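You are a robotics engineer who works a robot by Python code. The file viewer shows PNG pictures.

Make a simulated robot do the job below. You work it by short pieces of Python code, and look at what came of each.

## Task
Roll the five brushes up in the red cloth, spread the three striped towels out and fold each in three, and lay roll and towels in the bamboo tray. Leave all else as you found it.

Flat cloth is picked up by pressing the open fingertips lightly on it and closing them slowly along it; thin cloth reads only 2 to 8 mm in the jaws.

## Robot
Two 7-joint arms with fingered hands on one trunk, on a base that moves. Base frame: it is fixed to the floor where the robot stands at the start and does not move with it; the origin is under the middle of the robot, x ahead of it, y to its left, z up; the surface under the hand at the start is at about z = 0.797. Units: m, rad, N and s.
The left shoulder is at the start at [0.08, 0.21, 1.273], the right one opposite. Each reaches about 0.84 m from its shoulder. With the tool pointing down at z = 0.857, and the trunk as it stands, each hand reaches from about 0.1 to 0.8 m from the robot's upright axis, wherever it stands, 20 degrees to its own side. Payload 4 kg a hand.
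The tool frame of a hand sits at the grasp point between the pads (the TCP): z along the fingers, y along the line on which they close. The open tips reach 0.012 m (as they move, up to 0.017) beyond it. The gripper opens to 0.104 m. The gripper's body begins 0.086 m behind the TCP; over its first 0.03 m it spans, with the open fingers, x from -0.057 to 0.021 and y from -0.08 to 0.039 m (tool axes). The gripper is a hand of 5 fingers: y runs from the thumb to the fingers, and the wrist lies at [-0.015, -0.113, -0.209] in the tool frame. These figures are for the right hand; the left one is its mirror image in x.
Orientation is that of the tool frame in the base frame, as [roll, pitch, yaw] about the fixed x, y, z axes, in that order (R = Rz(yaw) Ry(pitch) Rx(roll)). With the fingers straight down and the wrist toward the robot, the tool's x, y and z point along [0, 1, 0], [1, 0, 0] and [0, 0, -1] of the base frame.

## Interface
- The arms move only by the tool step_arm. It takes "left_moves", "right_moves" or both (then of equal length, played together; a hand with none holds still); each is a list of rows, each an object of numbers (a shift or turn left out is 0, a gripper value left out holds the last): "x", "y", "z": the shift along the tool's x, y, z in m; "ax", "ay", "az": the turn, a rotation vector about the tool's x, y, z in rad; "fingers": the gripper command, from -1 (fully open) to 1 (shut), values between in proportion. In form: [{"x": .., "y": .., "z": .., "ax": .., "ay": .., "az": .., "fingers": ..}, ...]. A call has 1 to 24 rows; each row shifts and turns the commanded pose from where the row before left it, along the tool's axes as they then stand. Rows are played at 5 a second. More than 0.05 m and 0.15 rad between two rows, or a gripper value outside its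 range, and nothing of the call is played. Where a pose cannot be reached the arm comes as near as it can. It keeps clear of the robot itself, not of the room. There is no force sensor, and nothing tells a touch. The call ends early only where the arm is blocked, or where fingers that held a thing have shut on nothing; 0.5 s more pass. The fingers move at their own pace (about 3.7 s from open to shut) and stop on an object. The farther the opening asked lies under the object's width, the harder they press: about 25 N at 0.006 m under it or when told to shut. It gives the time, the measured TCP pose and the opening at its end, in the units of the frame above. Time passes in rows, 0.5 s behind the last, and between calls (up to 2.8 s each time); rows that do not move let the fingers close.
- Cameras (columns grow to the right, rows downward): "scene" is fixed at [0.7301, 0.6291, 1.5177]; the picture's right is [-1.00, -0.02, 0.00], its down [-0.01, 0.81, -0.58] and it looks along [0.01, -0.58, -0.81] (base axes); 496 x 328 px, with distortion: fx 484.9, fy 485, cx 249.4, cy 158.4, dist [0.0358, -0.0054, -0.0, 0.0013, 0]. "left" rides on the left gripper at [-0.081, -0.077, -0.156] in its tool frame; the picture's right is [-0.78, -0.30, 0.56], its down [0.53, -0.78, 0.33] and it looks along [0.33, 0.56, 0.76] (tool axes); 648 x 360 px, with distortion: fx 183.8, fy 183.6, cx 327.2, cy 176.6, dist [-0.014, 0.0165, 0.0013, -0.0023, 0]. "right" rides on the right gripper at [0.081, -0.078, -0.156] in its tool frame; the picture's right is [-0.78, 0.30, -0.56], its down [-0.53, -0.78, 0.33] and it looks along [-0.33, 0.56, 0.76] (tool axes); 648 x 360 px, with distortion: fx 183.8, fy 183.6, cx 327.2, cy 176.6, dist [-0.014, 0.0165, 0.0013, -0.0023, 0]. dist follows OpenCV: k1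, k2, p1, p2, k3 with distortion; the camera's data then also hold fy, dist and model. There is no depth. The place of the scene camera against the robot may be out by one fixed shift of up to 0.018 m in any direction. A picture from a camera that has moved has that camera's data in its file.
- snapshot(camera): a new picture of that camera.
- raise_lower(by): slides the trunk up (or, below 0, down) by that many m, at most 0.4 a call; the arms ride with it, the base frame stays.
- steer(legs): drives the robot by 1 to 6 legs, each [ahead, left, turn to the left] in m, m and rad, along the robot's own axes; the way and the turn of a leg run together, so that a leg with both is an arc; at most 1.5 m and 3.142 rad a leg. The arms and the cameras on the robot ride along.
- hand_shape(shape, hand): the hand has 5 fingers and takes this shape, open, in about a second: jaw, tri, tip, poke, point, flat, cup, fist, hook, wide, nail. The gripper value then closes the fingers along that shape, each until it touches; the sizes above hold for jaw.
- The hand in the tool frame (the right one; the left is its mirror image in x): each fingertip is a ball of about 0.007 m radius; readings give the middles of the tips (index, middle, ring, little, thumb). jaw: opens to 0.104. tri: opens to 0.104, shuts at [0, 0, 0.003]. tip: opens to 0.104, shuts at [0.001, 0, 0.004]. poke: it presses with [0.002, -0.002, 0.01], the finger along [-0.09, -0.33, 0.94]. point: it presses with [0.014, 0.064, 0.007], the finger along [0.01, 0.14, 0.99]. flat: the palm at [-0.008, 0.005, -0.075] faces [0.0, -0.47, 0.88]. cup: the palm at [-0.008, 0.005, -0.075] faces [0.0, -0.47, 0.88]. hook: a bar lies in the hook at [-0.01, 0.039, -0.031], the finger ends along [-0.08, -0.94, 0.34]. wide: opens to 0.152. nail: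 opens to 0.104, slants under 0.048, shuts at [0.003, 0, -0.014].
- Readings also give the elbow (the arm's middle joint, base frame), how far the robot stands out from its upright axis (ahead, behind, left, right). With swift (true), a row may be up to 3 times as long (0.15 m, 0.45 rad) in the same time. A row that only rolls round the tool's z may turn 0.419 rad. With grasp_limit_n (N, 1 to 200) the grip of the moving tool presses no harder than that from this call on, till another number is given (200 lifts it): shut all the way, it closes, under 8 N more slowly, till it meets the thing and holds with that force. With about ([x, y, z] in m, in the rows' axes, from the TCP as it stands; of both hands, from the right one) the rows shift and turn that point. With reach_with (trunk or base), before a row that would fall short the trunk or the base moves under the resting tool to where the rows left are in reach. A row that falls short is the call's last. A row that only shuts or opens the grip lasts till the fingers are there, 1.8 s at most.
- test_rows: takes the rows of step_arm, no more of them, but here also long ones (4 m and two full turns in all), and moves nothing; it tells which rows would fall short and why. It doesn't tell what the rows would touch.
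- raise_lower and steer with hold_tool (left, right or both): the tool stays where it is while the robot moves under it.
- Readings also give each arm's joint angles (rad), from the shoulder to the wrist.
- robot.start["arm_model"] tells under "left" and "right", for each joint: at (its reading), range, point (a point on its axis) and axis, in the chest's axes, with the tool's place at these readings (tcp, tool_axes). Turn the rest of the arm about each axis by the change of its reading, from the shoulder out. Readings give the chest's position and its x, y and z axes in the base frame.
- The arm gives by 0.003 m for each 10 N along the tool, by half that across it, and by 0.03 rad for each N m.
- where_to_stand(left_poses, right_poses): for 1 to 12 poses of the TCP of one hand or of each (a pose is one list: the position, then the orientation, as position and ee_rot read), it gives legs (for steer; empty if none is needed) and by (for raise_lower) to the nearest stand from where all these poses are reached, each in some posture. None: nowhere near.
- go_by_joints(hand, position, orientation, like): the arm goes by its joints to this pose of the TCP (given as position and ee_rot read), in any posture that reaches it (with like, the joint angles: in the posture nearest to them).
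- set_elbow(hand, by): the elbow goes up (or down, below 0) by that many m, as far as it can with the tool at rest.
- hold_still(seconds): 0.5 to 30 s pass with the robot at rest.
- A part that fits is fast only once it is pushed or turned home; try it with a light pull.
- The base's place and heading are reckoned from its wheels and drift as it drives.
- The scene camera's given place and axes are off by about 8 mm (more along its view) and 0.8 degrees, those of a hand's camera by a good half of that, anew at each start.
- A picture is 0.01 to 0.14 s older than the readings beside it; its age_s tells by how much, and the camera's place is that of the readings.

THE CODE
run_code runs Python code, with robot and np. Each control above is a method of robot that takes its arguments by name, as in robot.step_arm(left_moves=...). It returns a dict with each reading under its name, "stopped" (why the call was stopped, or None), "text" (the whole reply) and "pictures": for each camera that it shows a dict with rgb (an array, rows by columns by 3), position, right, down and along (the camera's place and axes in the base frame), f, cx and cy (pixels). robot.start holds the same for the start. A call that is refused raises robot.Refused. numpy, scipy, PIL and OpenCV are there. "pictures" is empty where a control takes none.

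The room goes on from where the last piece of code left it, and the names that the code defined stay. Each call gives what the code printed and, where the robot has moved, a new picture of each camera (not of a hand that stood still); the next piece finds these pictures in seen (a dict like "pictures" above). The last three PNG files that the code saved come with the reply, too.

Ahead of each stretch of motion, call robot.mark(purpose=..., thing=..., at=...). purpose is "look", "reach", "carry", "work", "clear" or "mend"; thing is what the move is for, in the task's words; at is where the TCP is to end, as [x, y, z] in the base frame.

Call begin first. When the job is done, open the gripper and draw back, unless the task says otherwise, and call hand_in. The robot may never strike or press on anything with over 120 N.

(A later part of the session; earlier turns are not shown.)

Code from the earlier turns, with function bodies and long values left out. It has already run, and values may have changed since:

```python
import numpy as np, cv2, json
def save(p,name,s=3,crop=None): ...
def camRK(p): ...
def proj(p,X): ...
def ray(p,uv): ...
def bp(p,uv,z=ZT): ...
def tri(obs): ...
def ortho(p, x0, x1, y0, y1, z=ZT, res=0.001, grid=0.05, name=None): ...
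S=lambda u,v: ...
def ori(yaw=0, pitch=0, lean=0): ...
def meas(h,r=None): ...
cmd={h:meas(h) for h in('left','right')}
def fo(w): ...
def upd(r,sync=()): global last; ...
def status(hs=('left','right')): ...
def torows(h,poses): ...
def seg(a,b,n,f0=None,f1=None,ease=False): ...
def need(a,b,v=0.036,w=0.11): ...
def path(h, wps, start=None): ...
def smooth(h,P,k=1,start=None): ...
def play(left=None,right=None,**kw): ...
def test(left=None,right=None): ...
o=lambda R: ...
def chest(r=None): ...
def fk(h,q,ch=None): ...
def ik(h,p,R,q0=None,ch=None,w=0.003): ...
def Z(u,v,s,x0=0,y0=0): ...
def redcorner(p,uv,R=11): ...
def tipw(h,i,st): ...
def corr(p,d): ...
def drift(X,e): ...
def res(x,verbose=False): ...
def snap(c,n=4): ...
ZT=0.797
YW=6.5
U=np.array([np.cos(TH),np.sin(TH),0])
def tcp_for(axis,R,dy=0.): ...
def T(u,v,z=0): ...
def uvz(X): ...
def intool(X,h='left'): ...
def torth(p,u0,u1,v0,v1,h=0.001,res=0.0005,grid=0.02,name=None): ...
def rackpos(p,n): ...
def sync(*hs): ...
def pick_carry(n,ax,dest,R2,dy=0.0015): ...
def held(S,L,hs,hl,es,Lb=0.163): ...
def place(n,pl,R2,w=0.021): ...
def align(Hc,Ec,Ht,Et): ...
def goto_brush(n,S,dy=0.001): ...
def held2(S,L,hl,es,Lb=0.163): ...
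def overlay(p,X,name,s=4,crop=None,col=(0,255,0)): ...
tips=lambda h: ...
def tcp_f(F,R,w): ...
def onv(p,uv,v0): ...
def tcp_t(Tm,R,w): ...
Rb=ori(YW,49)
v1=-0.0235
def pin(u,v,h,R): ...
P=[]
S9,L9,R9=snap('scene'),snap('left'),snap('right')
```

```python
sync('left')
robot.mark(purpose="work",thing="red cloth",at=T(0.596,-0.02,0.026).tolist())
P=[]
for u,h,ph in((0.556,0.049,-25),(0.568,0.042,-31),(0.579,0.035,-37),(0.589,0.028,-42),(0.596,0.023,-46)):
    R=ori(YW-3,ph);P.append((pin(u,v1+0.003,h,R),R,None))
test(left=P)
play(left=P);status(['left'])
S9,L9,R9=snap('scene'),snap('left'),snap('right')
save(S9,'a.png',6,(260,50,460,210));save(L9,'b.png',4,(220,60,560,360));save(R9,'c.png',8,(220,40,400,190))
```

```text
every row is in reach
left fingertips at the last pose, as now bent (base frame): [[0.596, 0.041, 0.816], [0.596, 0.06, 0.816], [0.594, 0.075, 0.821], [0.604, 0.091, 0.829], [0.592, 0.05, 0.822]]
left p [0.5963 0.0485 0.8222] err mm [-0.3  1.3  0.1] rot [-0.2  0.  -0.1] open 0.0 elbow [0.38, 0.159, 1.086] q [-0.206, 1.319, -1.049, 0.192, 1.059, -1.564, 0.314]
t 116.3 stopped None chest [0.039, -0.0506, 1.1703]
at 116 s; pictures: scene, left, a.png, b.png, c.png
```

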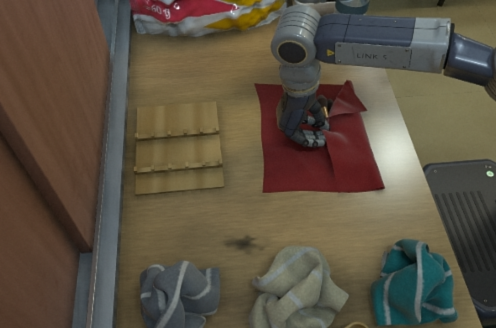

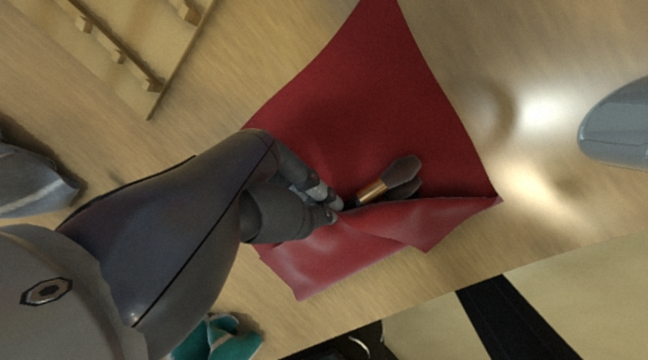

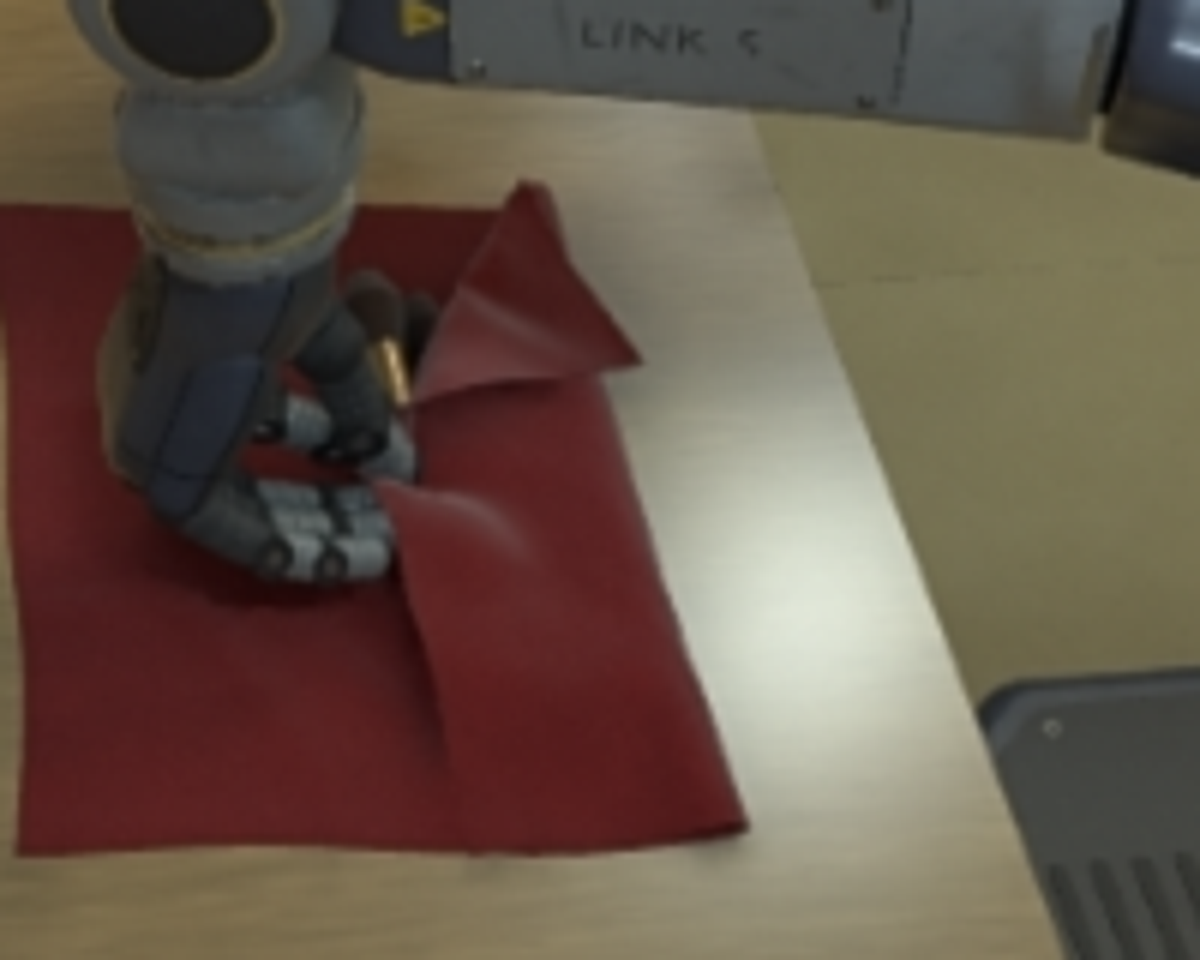

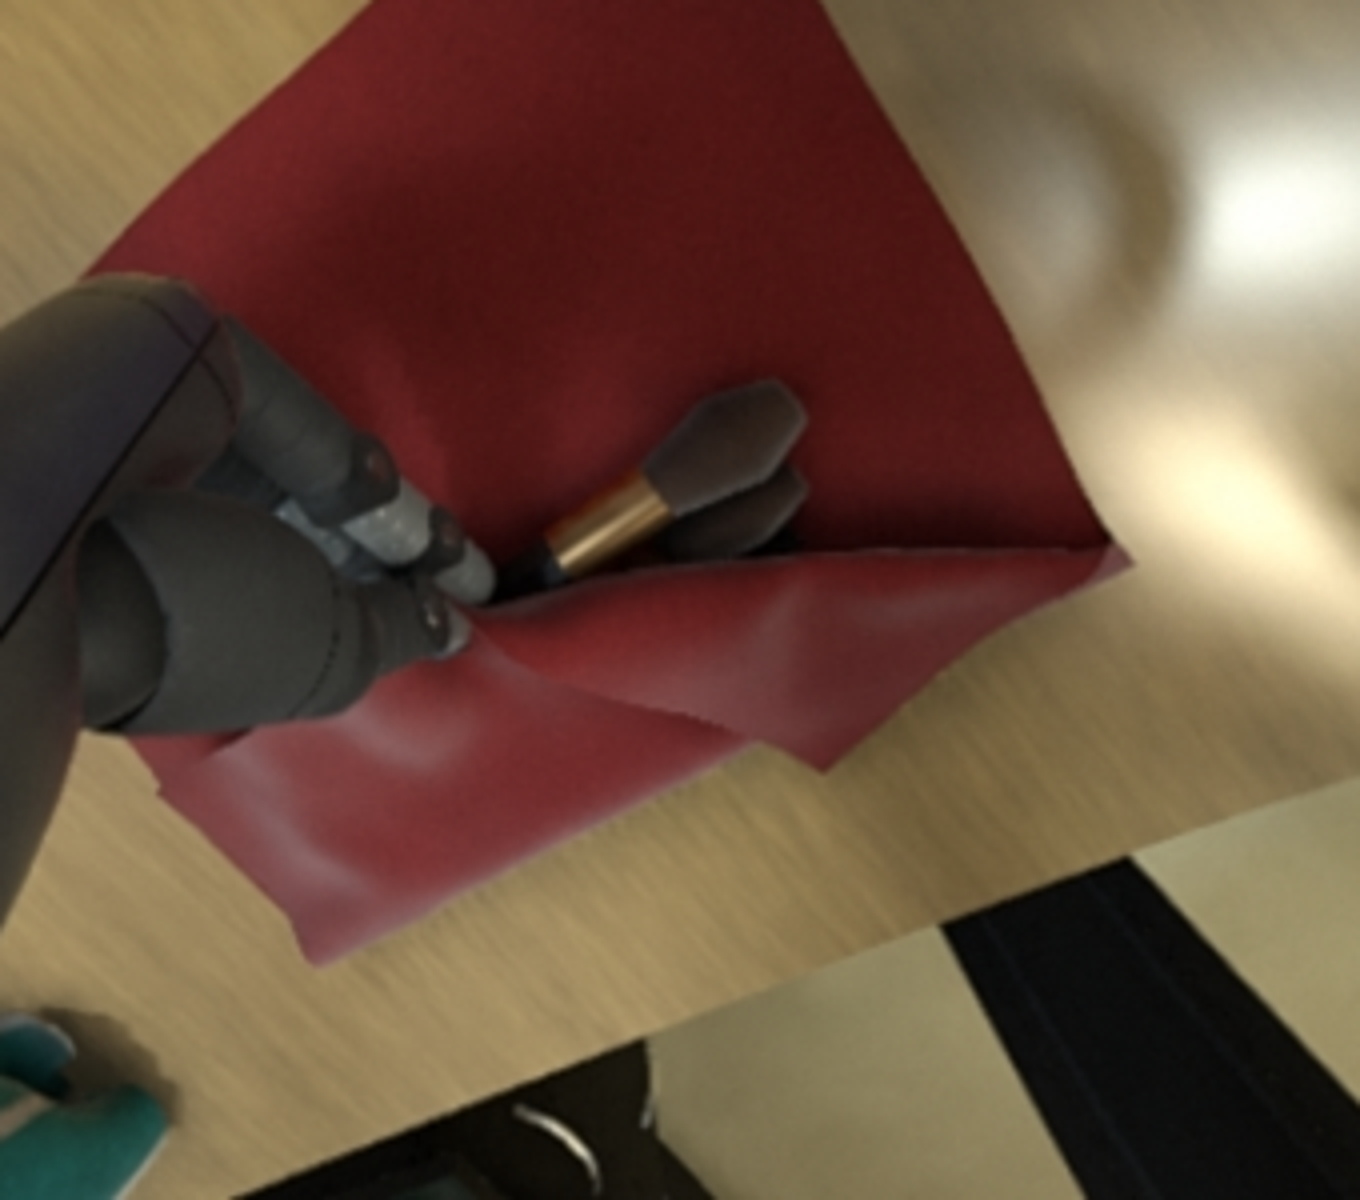

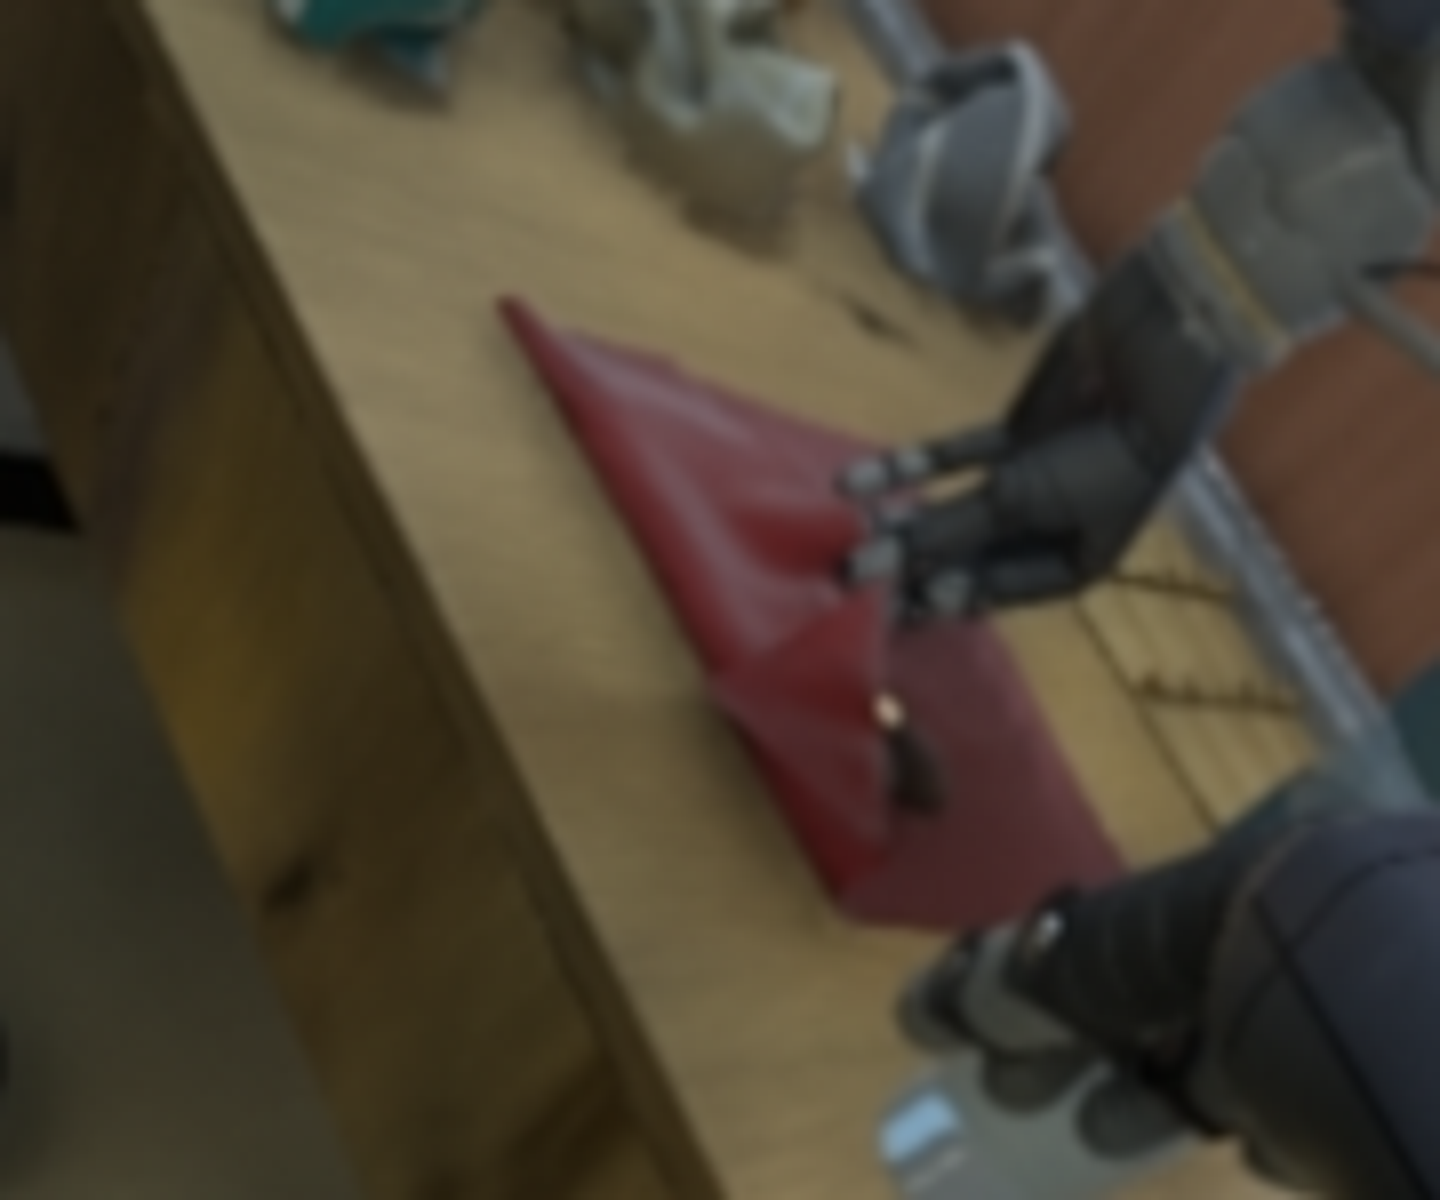

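```python
sync('left');p,R=cmd['left']
robot.mark(purpose="clear",thing="red cloth",at=T(0.585,-0.03,0.075).tolist())
P=[(p+[0,0,0.002],R,fo(0.008)),(p+[0,0,0.005]+U*0.001,ori(YW-3,-43),fo(0.014)),(p+[0,0,0.008]+U*0.004,ori(YW-3,-39),fo(0.02)),(p+[0,0,0.012]+U*0.010,ori(YW-3,-34),fo(0.024)),(p+[0,0,0.022]+U*0.014,ori(YW-3,-28),None)]
P+=seg((P[-1][0],P[-1][1]),(T(0.585,-0.03,0.075),ori(YW-3,-5)),4,None,fo(0.03))
play(left=P);status(['left'])
S9,L9,R9=snap('scene'),snap('left'),snap('right')
save(S9,'a.png',6,(260,50,460,210));save(L9,'b.png',4,(220,60,560,360));save(R9,'c.png',8,(220,40,400,190))
```

```text
left p [0.585  0.0365 0.8716] err mm [ 0.4  0.1 -0.4] rot [ 0.1 -0.1 -0.1] open 0.0297 elbow [0.3251, 0.291, 1.027] q [0.295, 1.089, -1.3, 1.452, 0.59, -1.435, 0.977]
t 119.2 stopped None chest [0.0387, -0.0505, 1.1711]
at 119 s; pictures: scene, left, a.png, b.png, c.png
```

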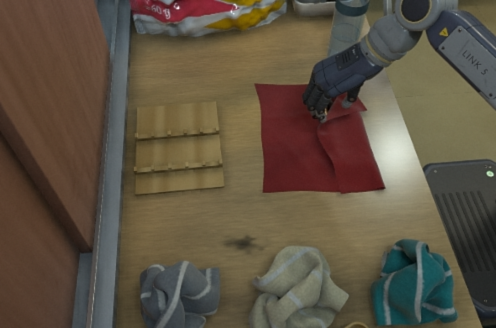

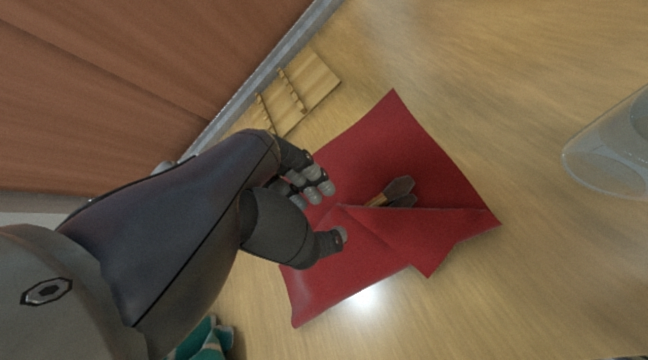

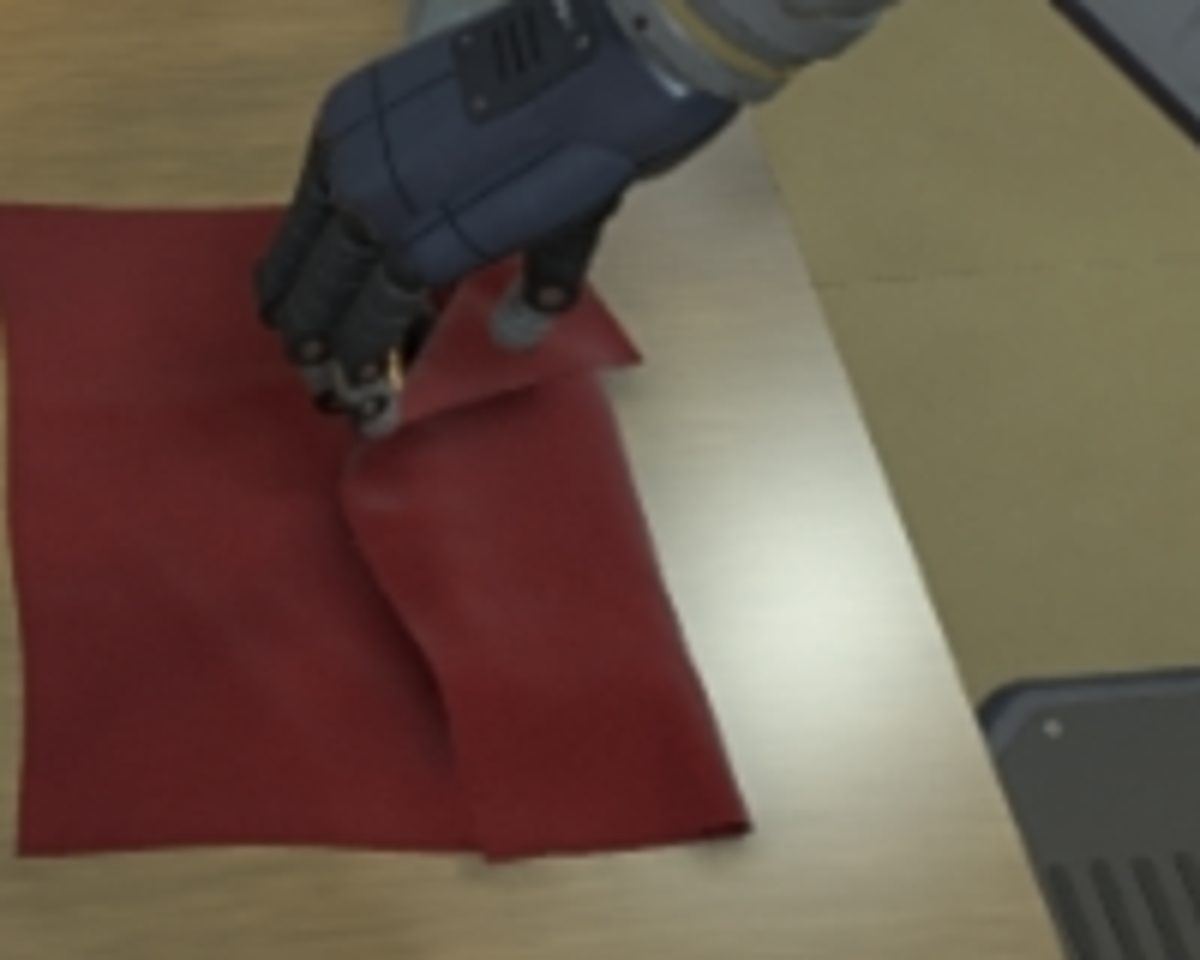

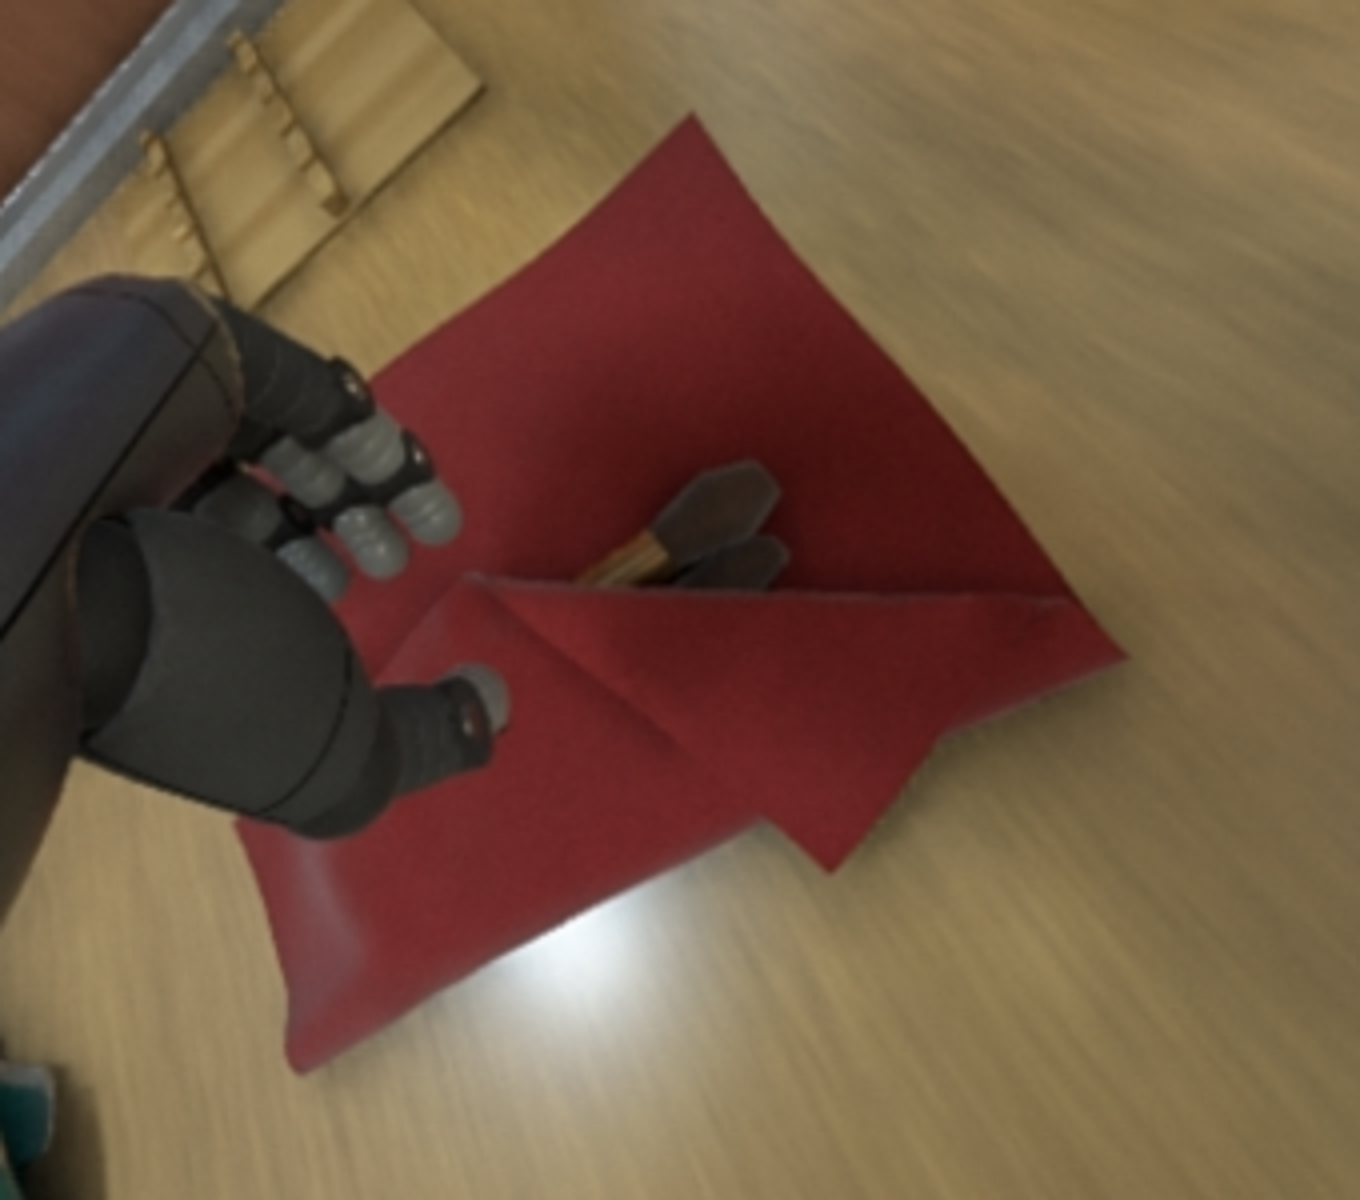

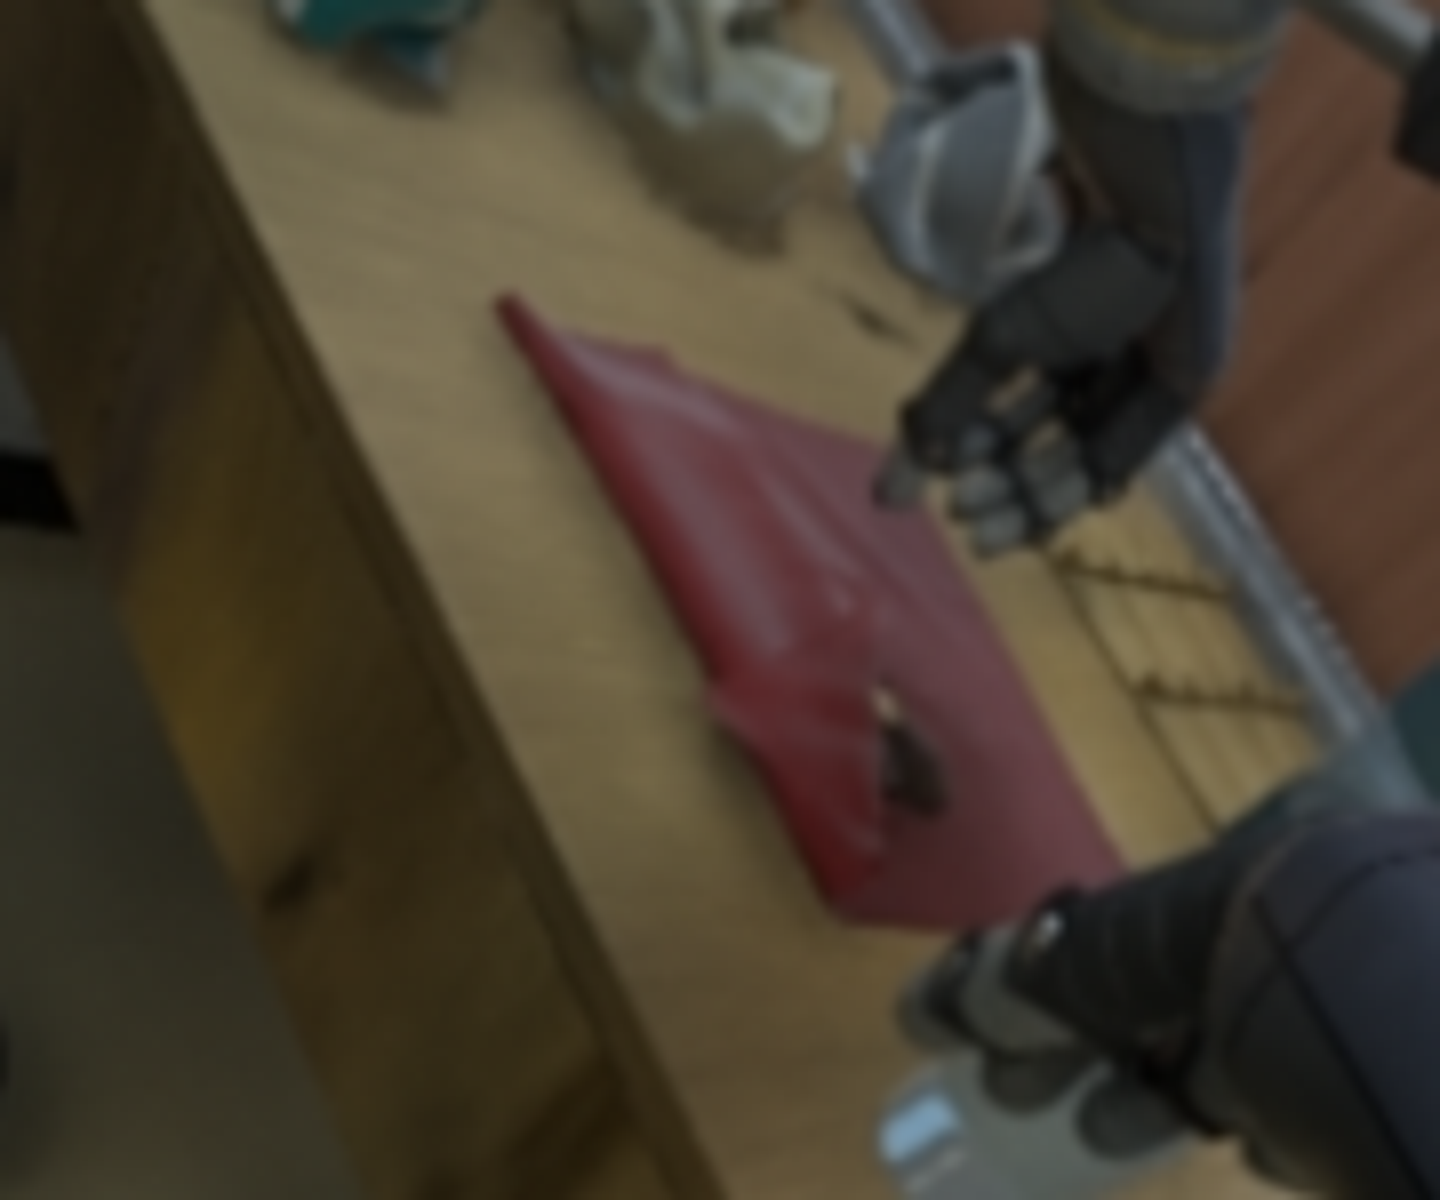

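```python
sz=lambda u,v:Z(u,v,6,260,50);lz=lambda u,v:Z(u,v,4,220,60);rz=lambda u,v:Z(u,v,8,220,40)
def t3(n,*obs):
    X,e=tri(list(obs));print(n,uvz(X),e);return X
Cn=t3('corner',(S9,sz(643,362)),(L9,lz(830,875)),(R9,rz(705,690)))
t3('rearL',(S9,sz(750,830)),(L9,lz(298,1072)),(R9,rz(505,300)))
t3('flapL',(S9,sz(488,862)),(L9,lz(233,822)),(R9,rz(665,350)))
t3('rearR',(L9,lz(1130,657)),(R9,rz(838,912)))
t3('farR',(S9,sz(-35,202)),(L9,lz(692,112)))
t3('black head',(L9,lz(765,475)),(R9,rz(930,800)))
print(uvz(bp(L9,[lz(468,575),lz(1070,598),lz(760,820),lz(940,738),lz(560,930)],ZT+0.015)))
torth(L9,0.44,0.74,-0.19,0.14,0.015,name='a.png');torth(S9,0.44,0.74,-0.19,0.14,0.015,name='b.png')
```

```text
corner [ 0.5016 -0.0645  0.0122] [0.0009, 0.0013, 0.0006]
rearL [0.5105 0.1091 0.0063] [0.0012, 0.0015, 0.0004]
flapL [0.5874 0.1129 0.0039] [0.0016, 0.0009, 0.0009]
rearR [ 0.5144 -0.143   0.0078] [0.0016, 0.0016]
farR [ 0.7114 -0.163   0.0015] [0.0008, 0.0008]
black head [ 0.5859 -0.1054  0.0115] [0.0018, 0.0018]
[[ 0.6105 -0.0173  0.015 ]
 [ 0.5279 -0.1398  0.015 ]
 [ 0.516  -0.0575  0.015 ]
 [ 0.5152 -0.1014  0.015 ]
 [ 0.5133  0.003   0.015 ]]
at 119 s; pictures: a.png, b.png
```

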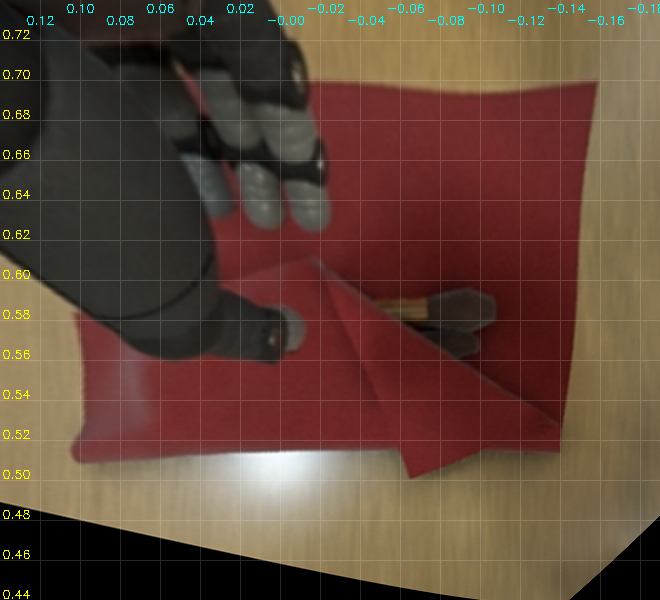

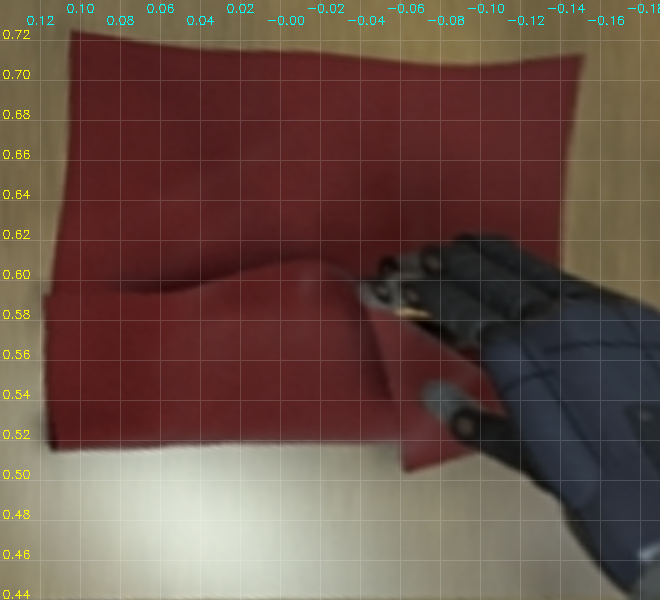

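```python
BOT=np.array([0.542,-0.177])
def botclear(h,P):
    m=9
    for p,R,_ in P:
        sg=1 if h=='right' else -1
        for q,rad in(([sg*0.081,-0.078,-0.156],0.025),([-sg*0.015,-0.113,-0.209],0.055),([-sg*0.02,-0.02,-0.1],0.05),([-sg*0.035,0.03,-0.02],0.025),([0,0,0],0.025)):
            X=p+R@np.array(q);hh=X[2]-ZT
            m=min(m,np.hypot(np.linalg.norm(X[:2]-BOT)-0.033,max(0,hh-0.275))-rad)
    return round(m,3)
sync('left');Rb=ori(YW-22,27);w=0.036
robot.mark(purpose="mend",thing="red cloth",at=T(0.525,-0.072,0.03).tolist())
P=smooth('left',path('left',[(tcp_t(T(0.502,-0.04,0.035),Rb,w),Rb,w,6),(tcp_t(T(0.505,-0.042,0.016),Rb,w),Rb,None,1)]))
P+=path('left',[(tcp_t(T(0.5075,-0.044,0.008),Rb,w),Rb,None,2),(tcp_t(T(0.508,-0.070,0.008),Rb,w),Rb,None,4),(tcp_t(T(0.509,-0.071,0.015),Rb,w),Rb,None,2)],start=P[-1][:2])
print(botclear('left',P));test(left=P)
play(left=P);status(['left']);print(uvz(np.array(tips('left'))))
S9,L9,R9=snap('scene'),snap('left'),snap('right')
save(S9,'a.png',6,(260,50,460,210));save(L9,'b.png',5,(240,100,520,320));save(R9,'c.png',8,(220,40,400,190))
```

```text
0.08
every row is in reach
left fingertips at the last pose, as now bent (base frame): [[0.554, -0.031, 0.833], [0.558, -0.015, 0.833], [0.561, 0.002, 0.836], [0.562, 0.018, 0.848], [0.516, -0.014, 0.813]]
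left p [ 0.5341 -0.0192  0.8267] err mm [-0.5 -0.5  0.3] rot [ 0.2 -0.1  0.1] open 0.0369 elbow [0.213, 0.315, 0.939] q [0.663, 0.674, -1.768, 1.759, -0.291, -0.901, 1.131]
t 122.6 stopped None chest [0.0381, -0.0504, 1.171]
[[ 0.5479 -0.0946  0.0375]
 [ 0.5548 -0.0782  0.0375]
 [ 0.5597 -0.0615  0.0412]
 [ 0.5619 -0.0469  0.053 ]
 [ 0.5076 -0.0712  0.0157]]
at 123 s; pictures: scene, left, a.png, b.png, c.png
```

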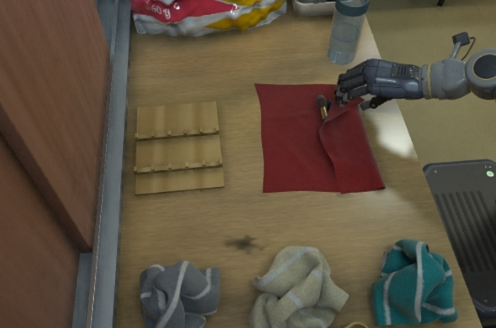

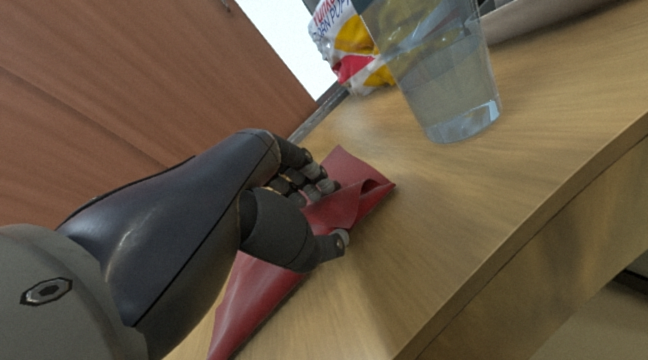

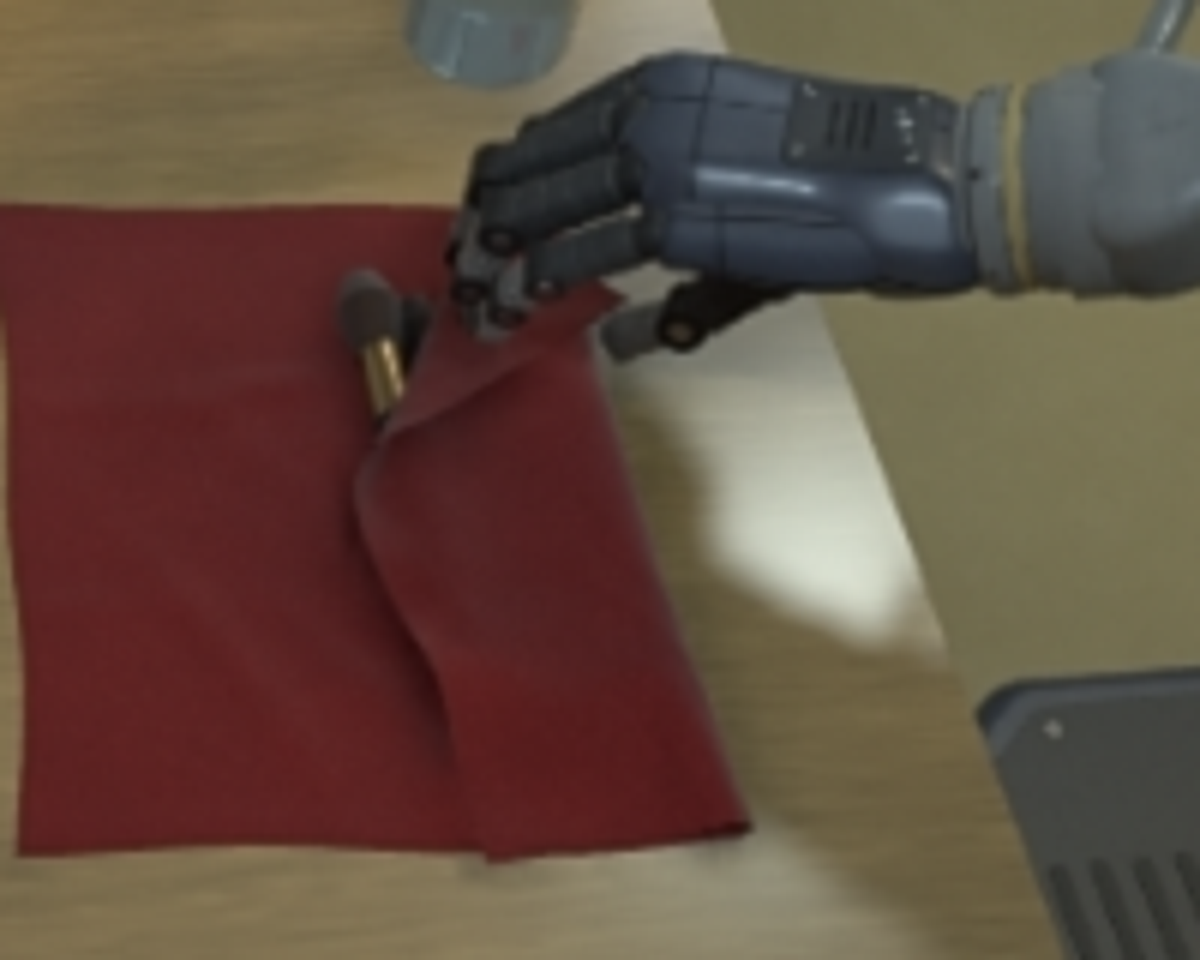

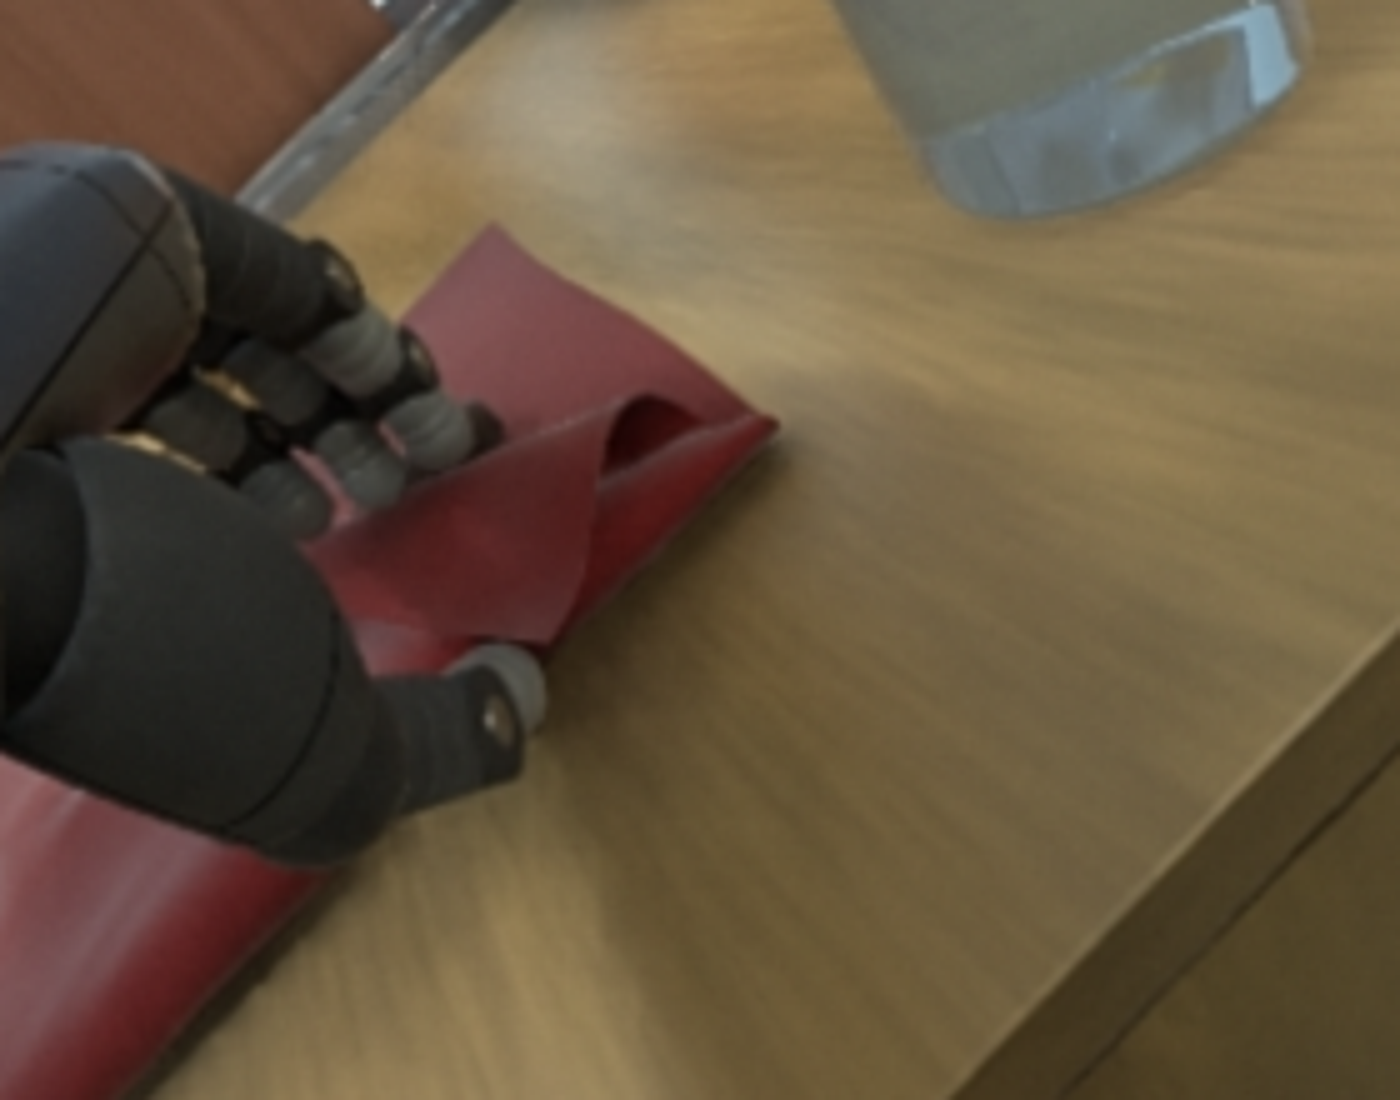

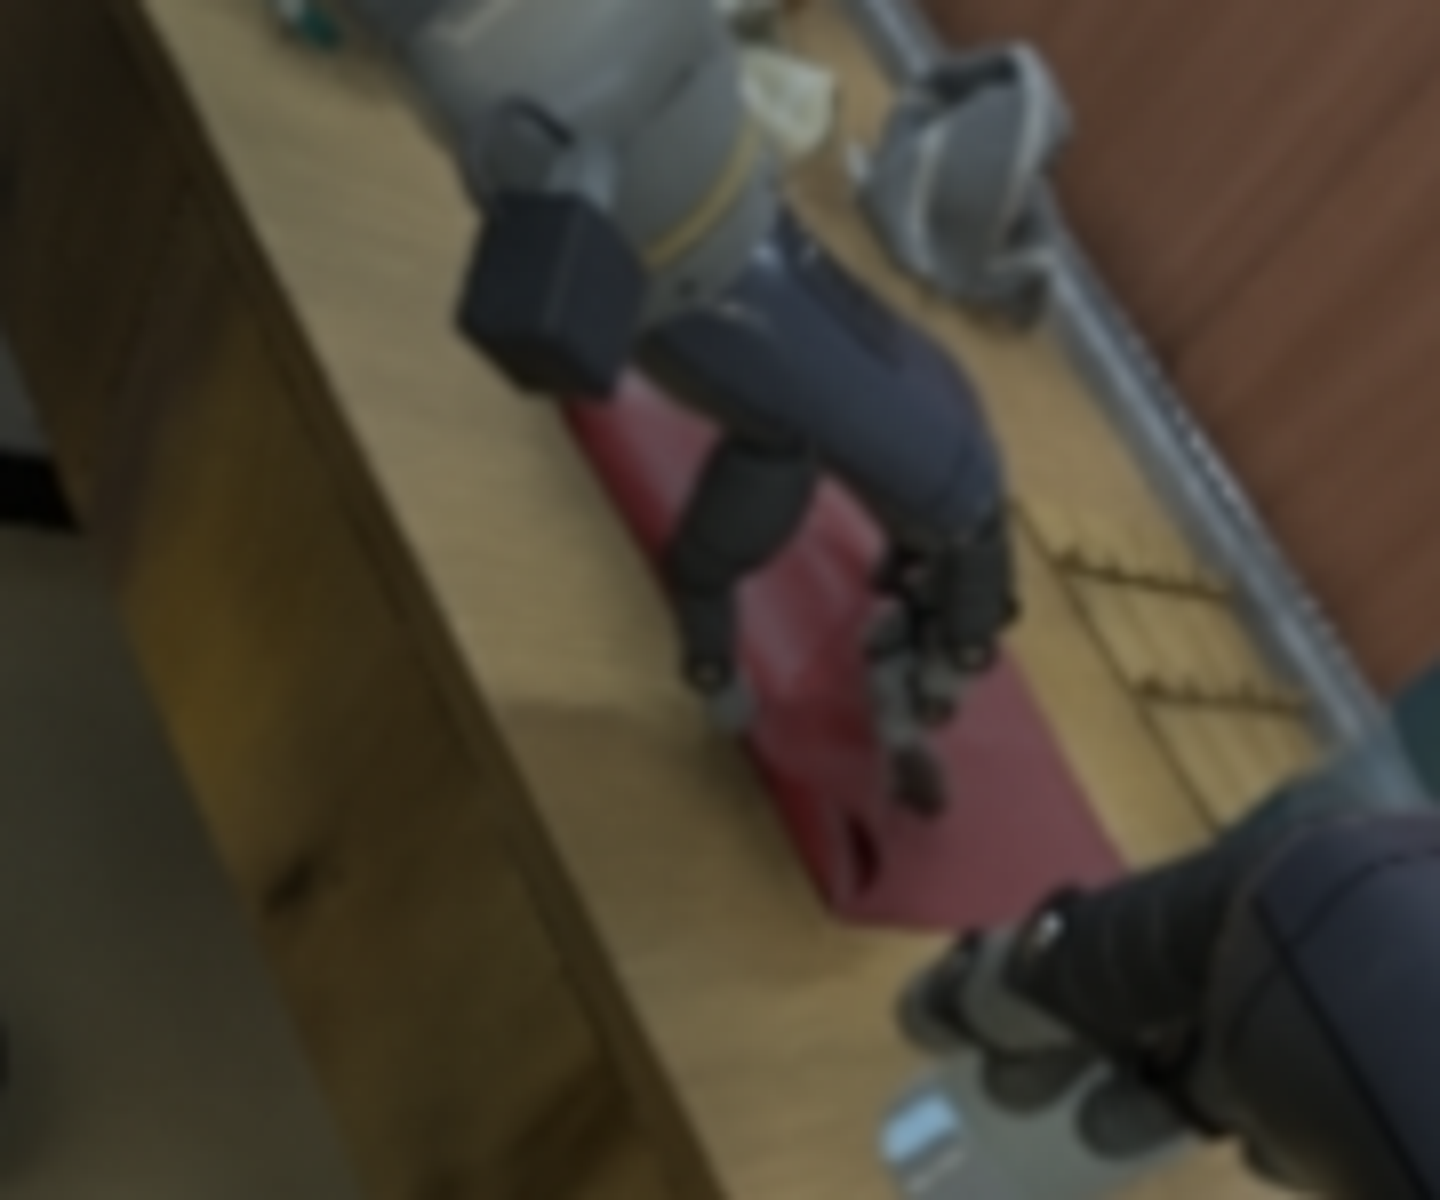

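```python
Cn=t3('corner',(S9,sz(630,297)),(L9,Z(552,643,5,240,100)))
sync('left');Rb=ori(YW-30,26)
P=path('left',[(tcp_t(T(0.502,-0.078,0.009),Rb,0.036),Rb,None,2)])
for (u,v,h),w in zip(((0.505,-0.083,0.009),(0.508,-0.086,0.012),(0.510,-0.088,0.016),(0.513,-0.090,0.020),(0.516,-0.092,0.023),(0.519,-0.094,0.025),(0.521,-0.095,0.026)),(0.031,0.026,0.021,0.016,0.011,0.006,0.002)):
    P.append((tcp_t(T(u,v,h),Rb,w),Rb,fo(w)))
P+=[(P[-1][0],Rb,1.0)]
play(left=P,grasp_limit_n=15)
P=[]
for u,v,h,ph,yw in((0.530,-0.100,0.038,24,-32),(0.536,-0.104,0.046,21,-34),(0.545,-0.110,0.052,17,-36)):
    R=ori(YW+yw,ph);P.append((pin(u,v,h,R),R,None))
print(botclear('left',P));play(left=P);status(['left'])
S9,L9,R9=snap('scene'),snap('left'),snap('right')
save(S9,'a.png',6,(260,50,460,210));save(L9,'b.png',5,(240,100,520,320));save(R9,'c.png',8,(220,40,400,190))
```

```text
corner [ 0.5028 -0.0851  0.019 ] [0.0009, 0.0009]
0.072
left p [ 0.5538 -0.047   0.8522] err mm [0.6 0.2 0.3] rot [-0.4  0.  -0. ] open 0.0033 elbow [0.298, 0.329, 1.025] q [0.469, 1.052, -1.691, 1.67, 0.33, -0.803, 0.93]
t 126.7 stopped None chest [0.0383, -0.0503, 1.1711]
at 128 s; pictures: scene, left, a.png, b.png, c.png
```

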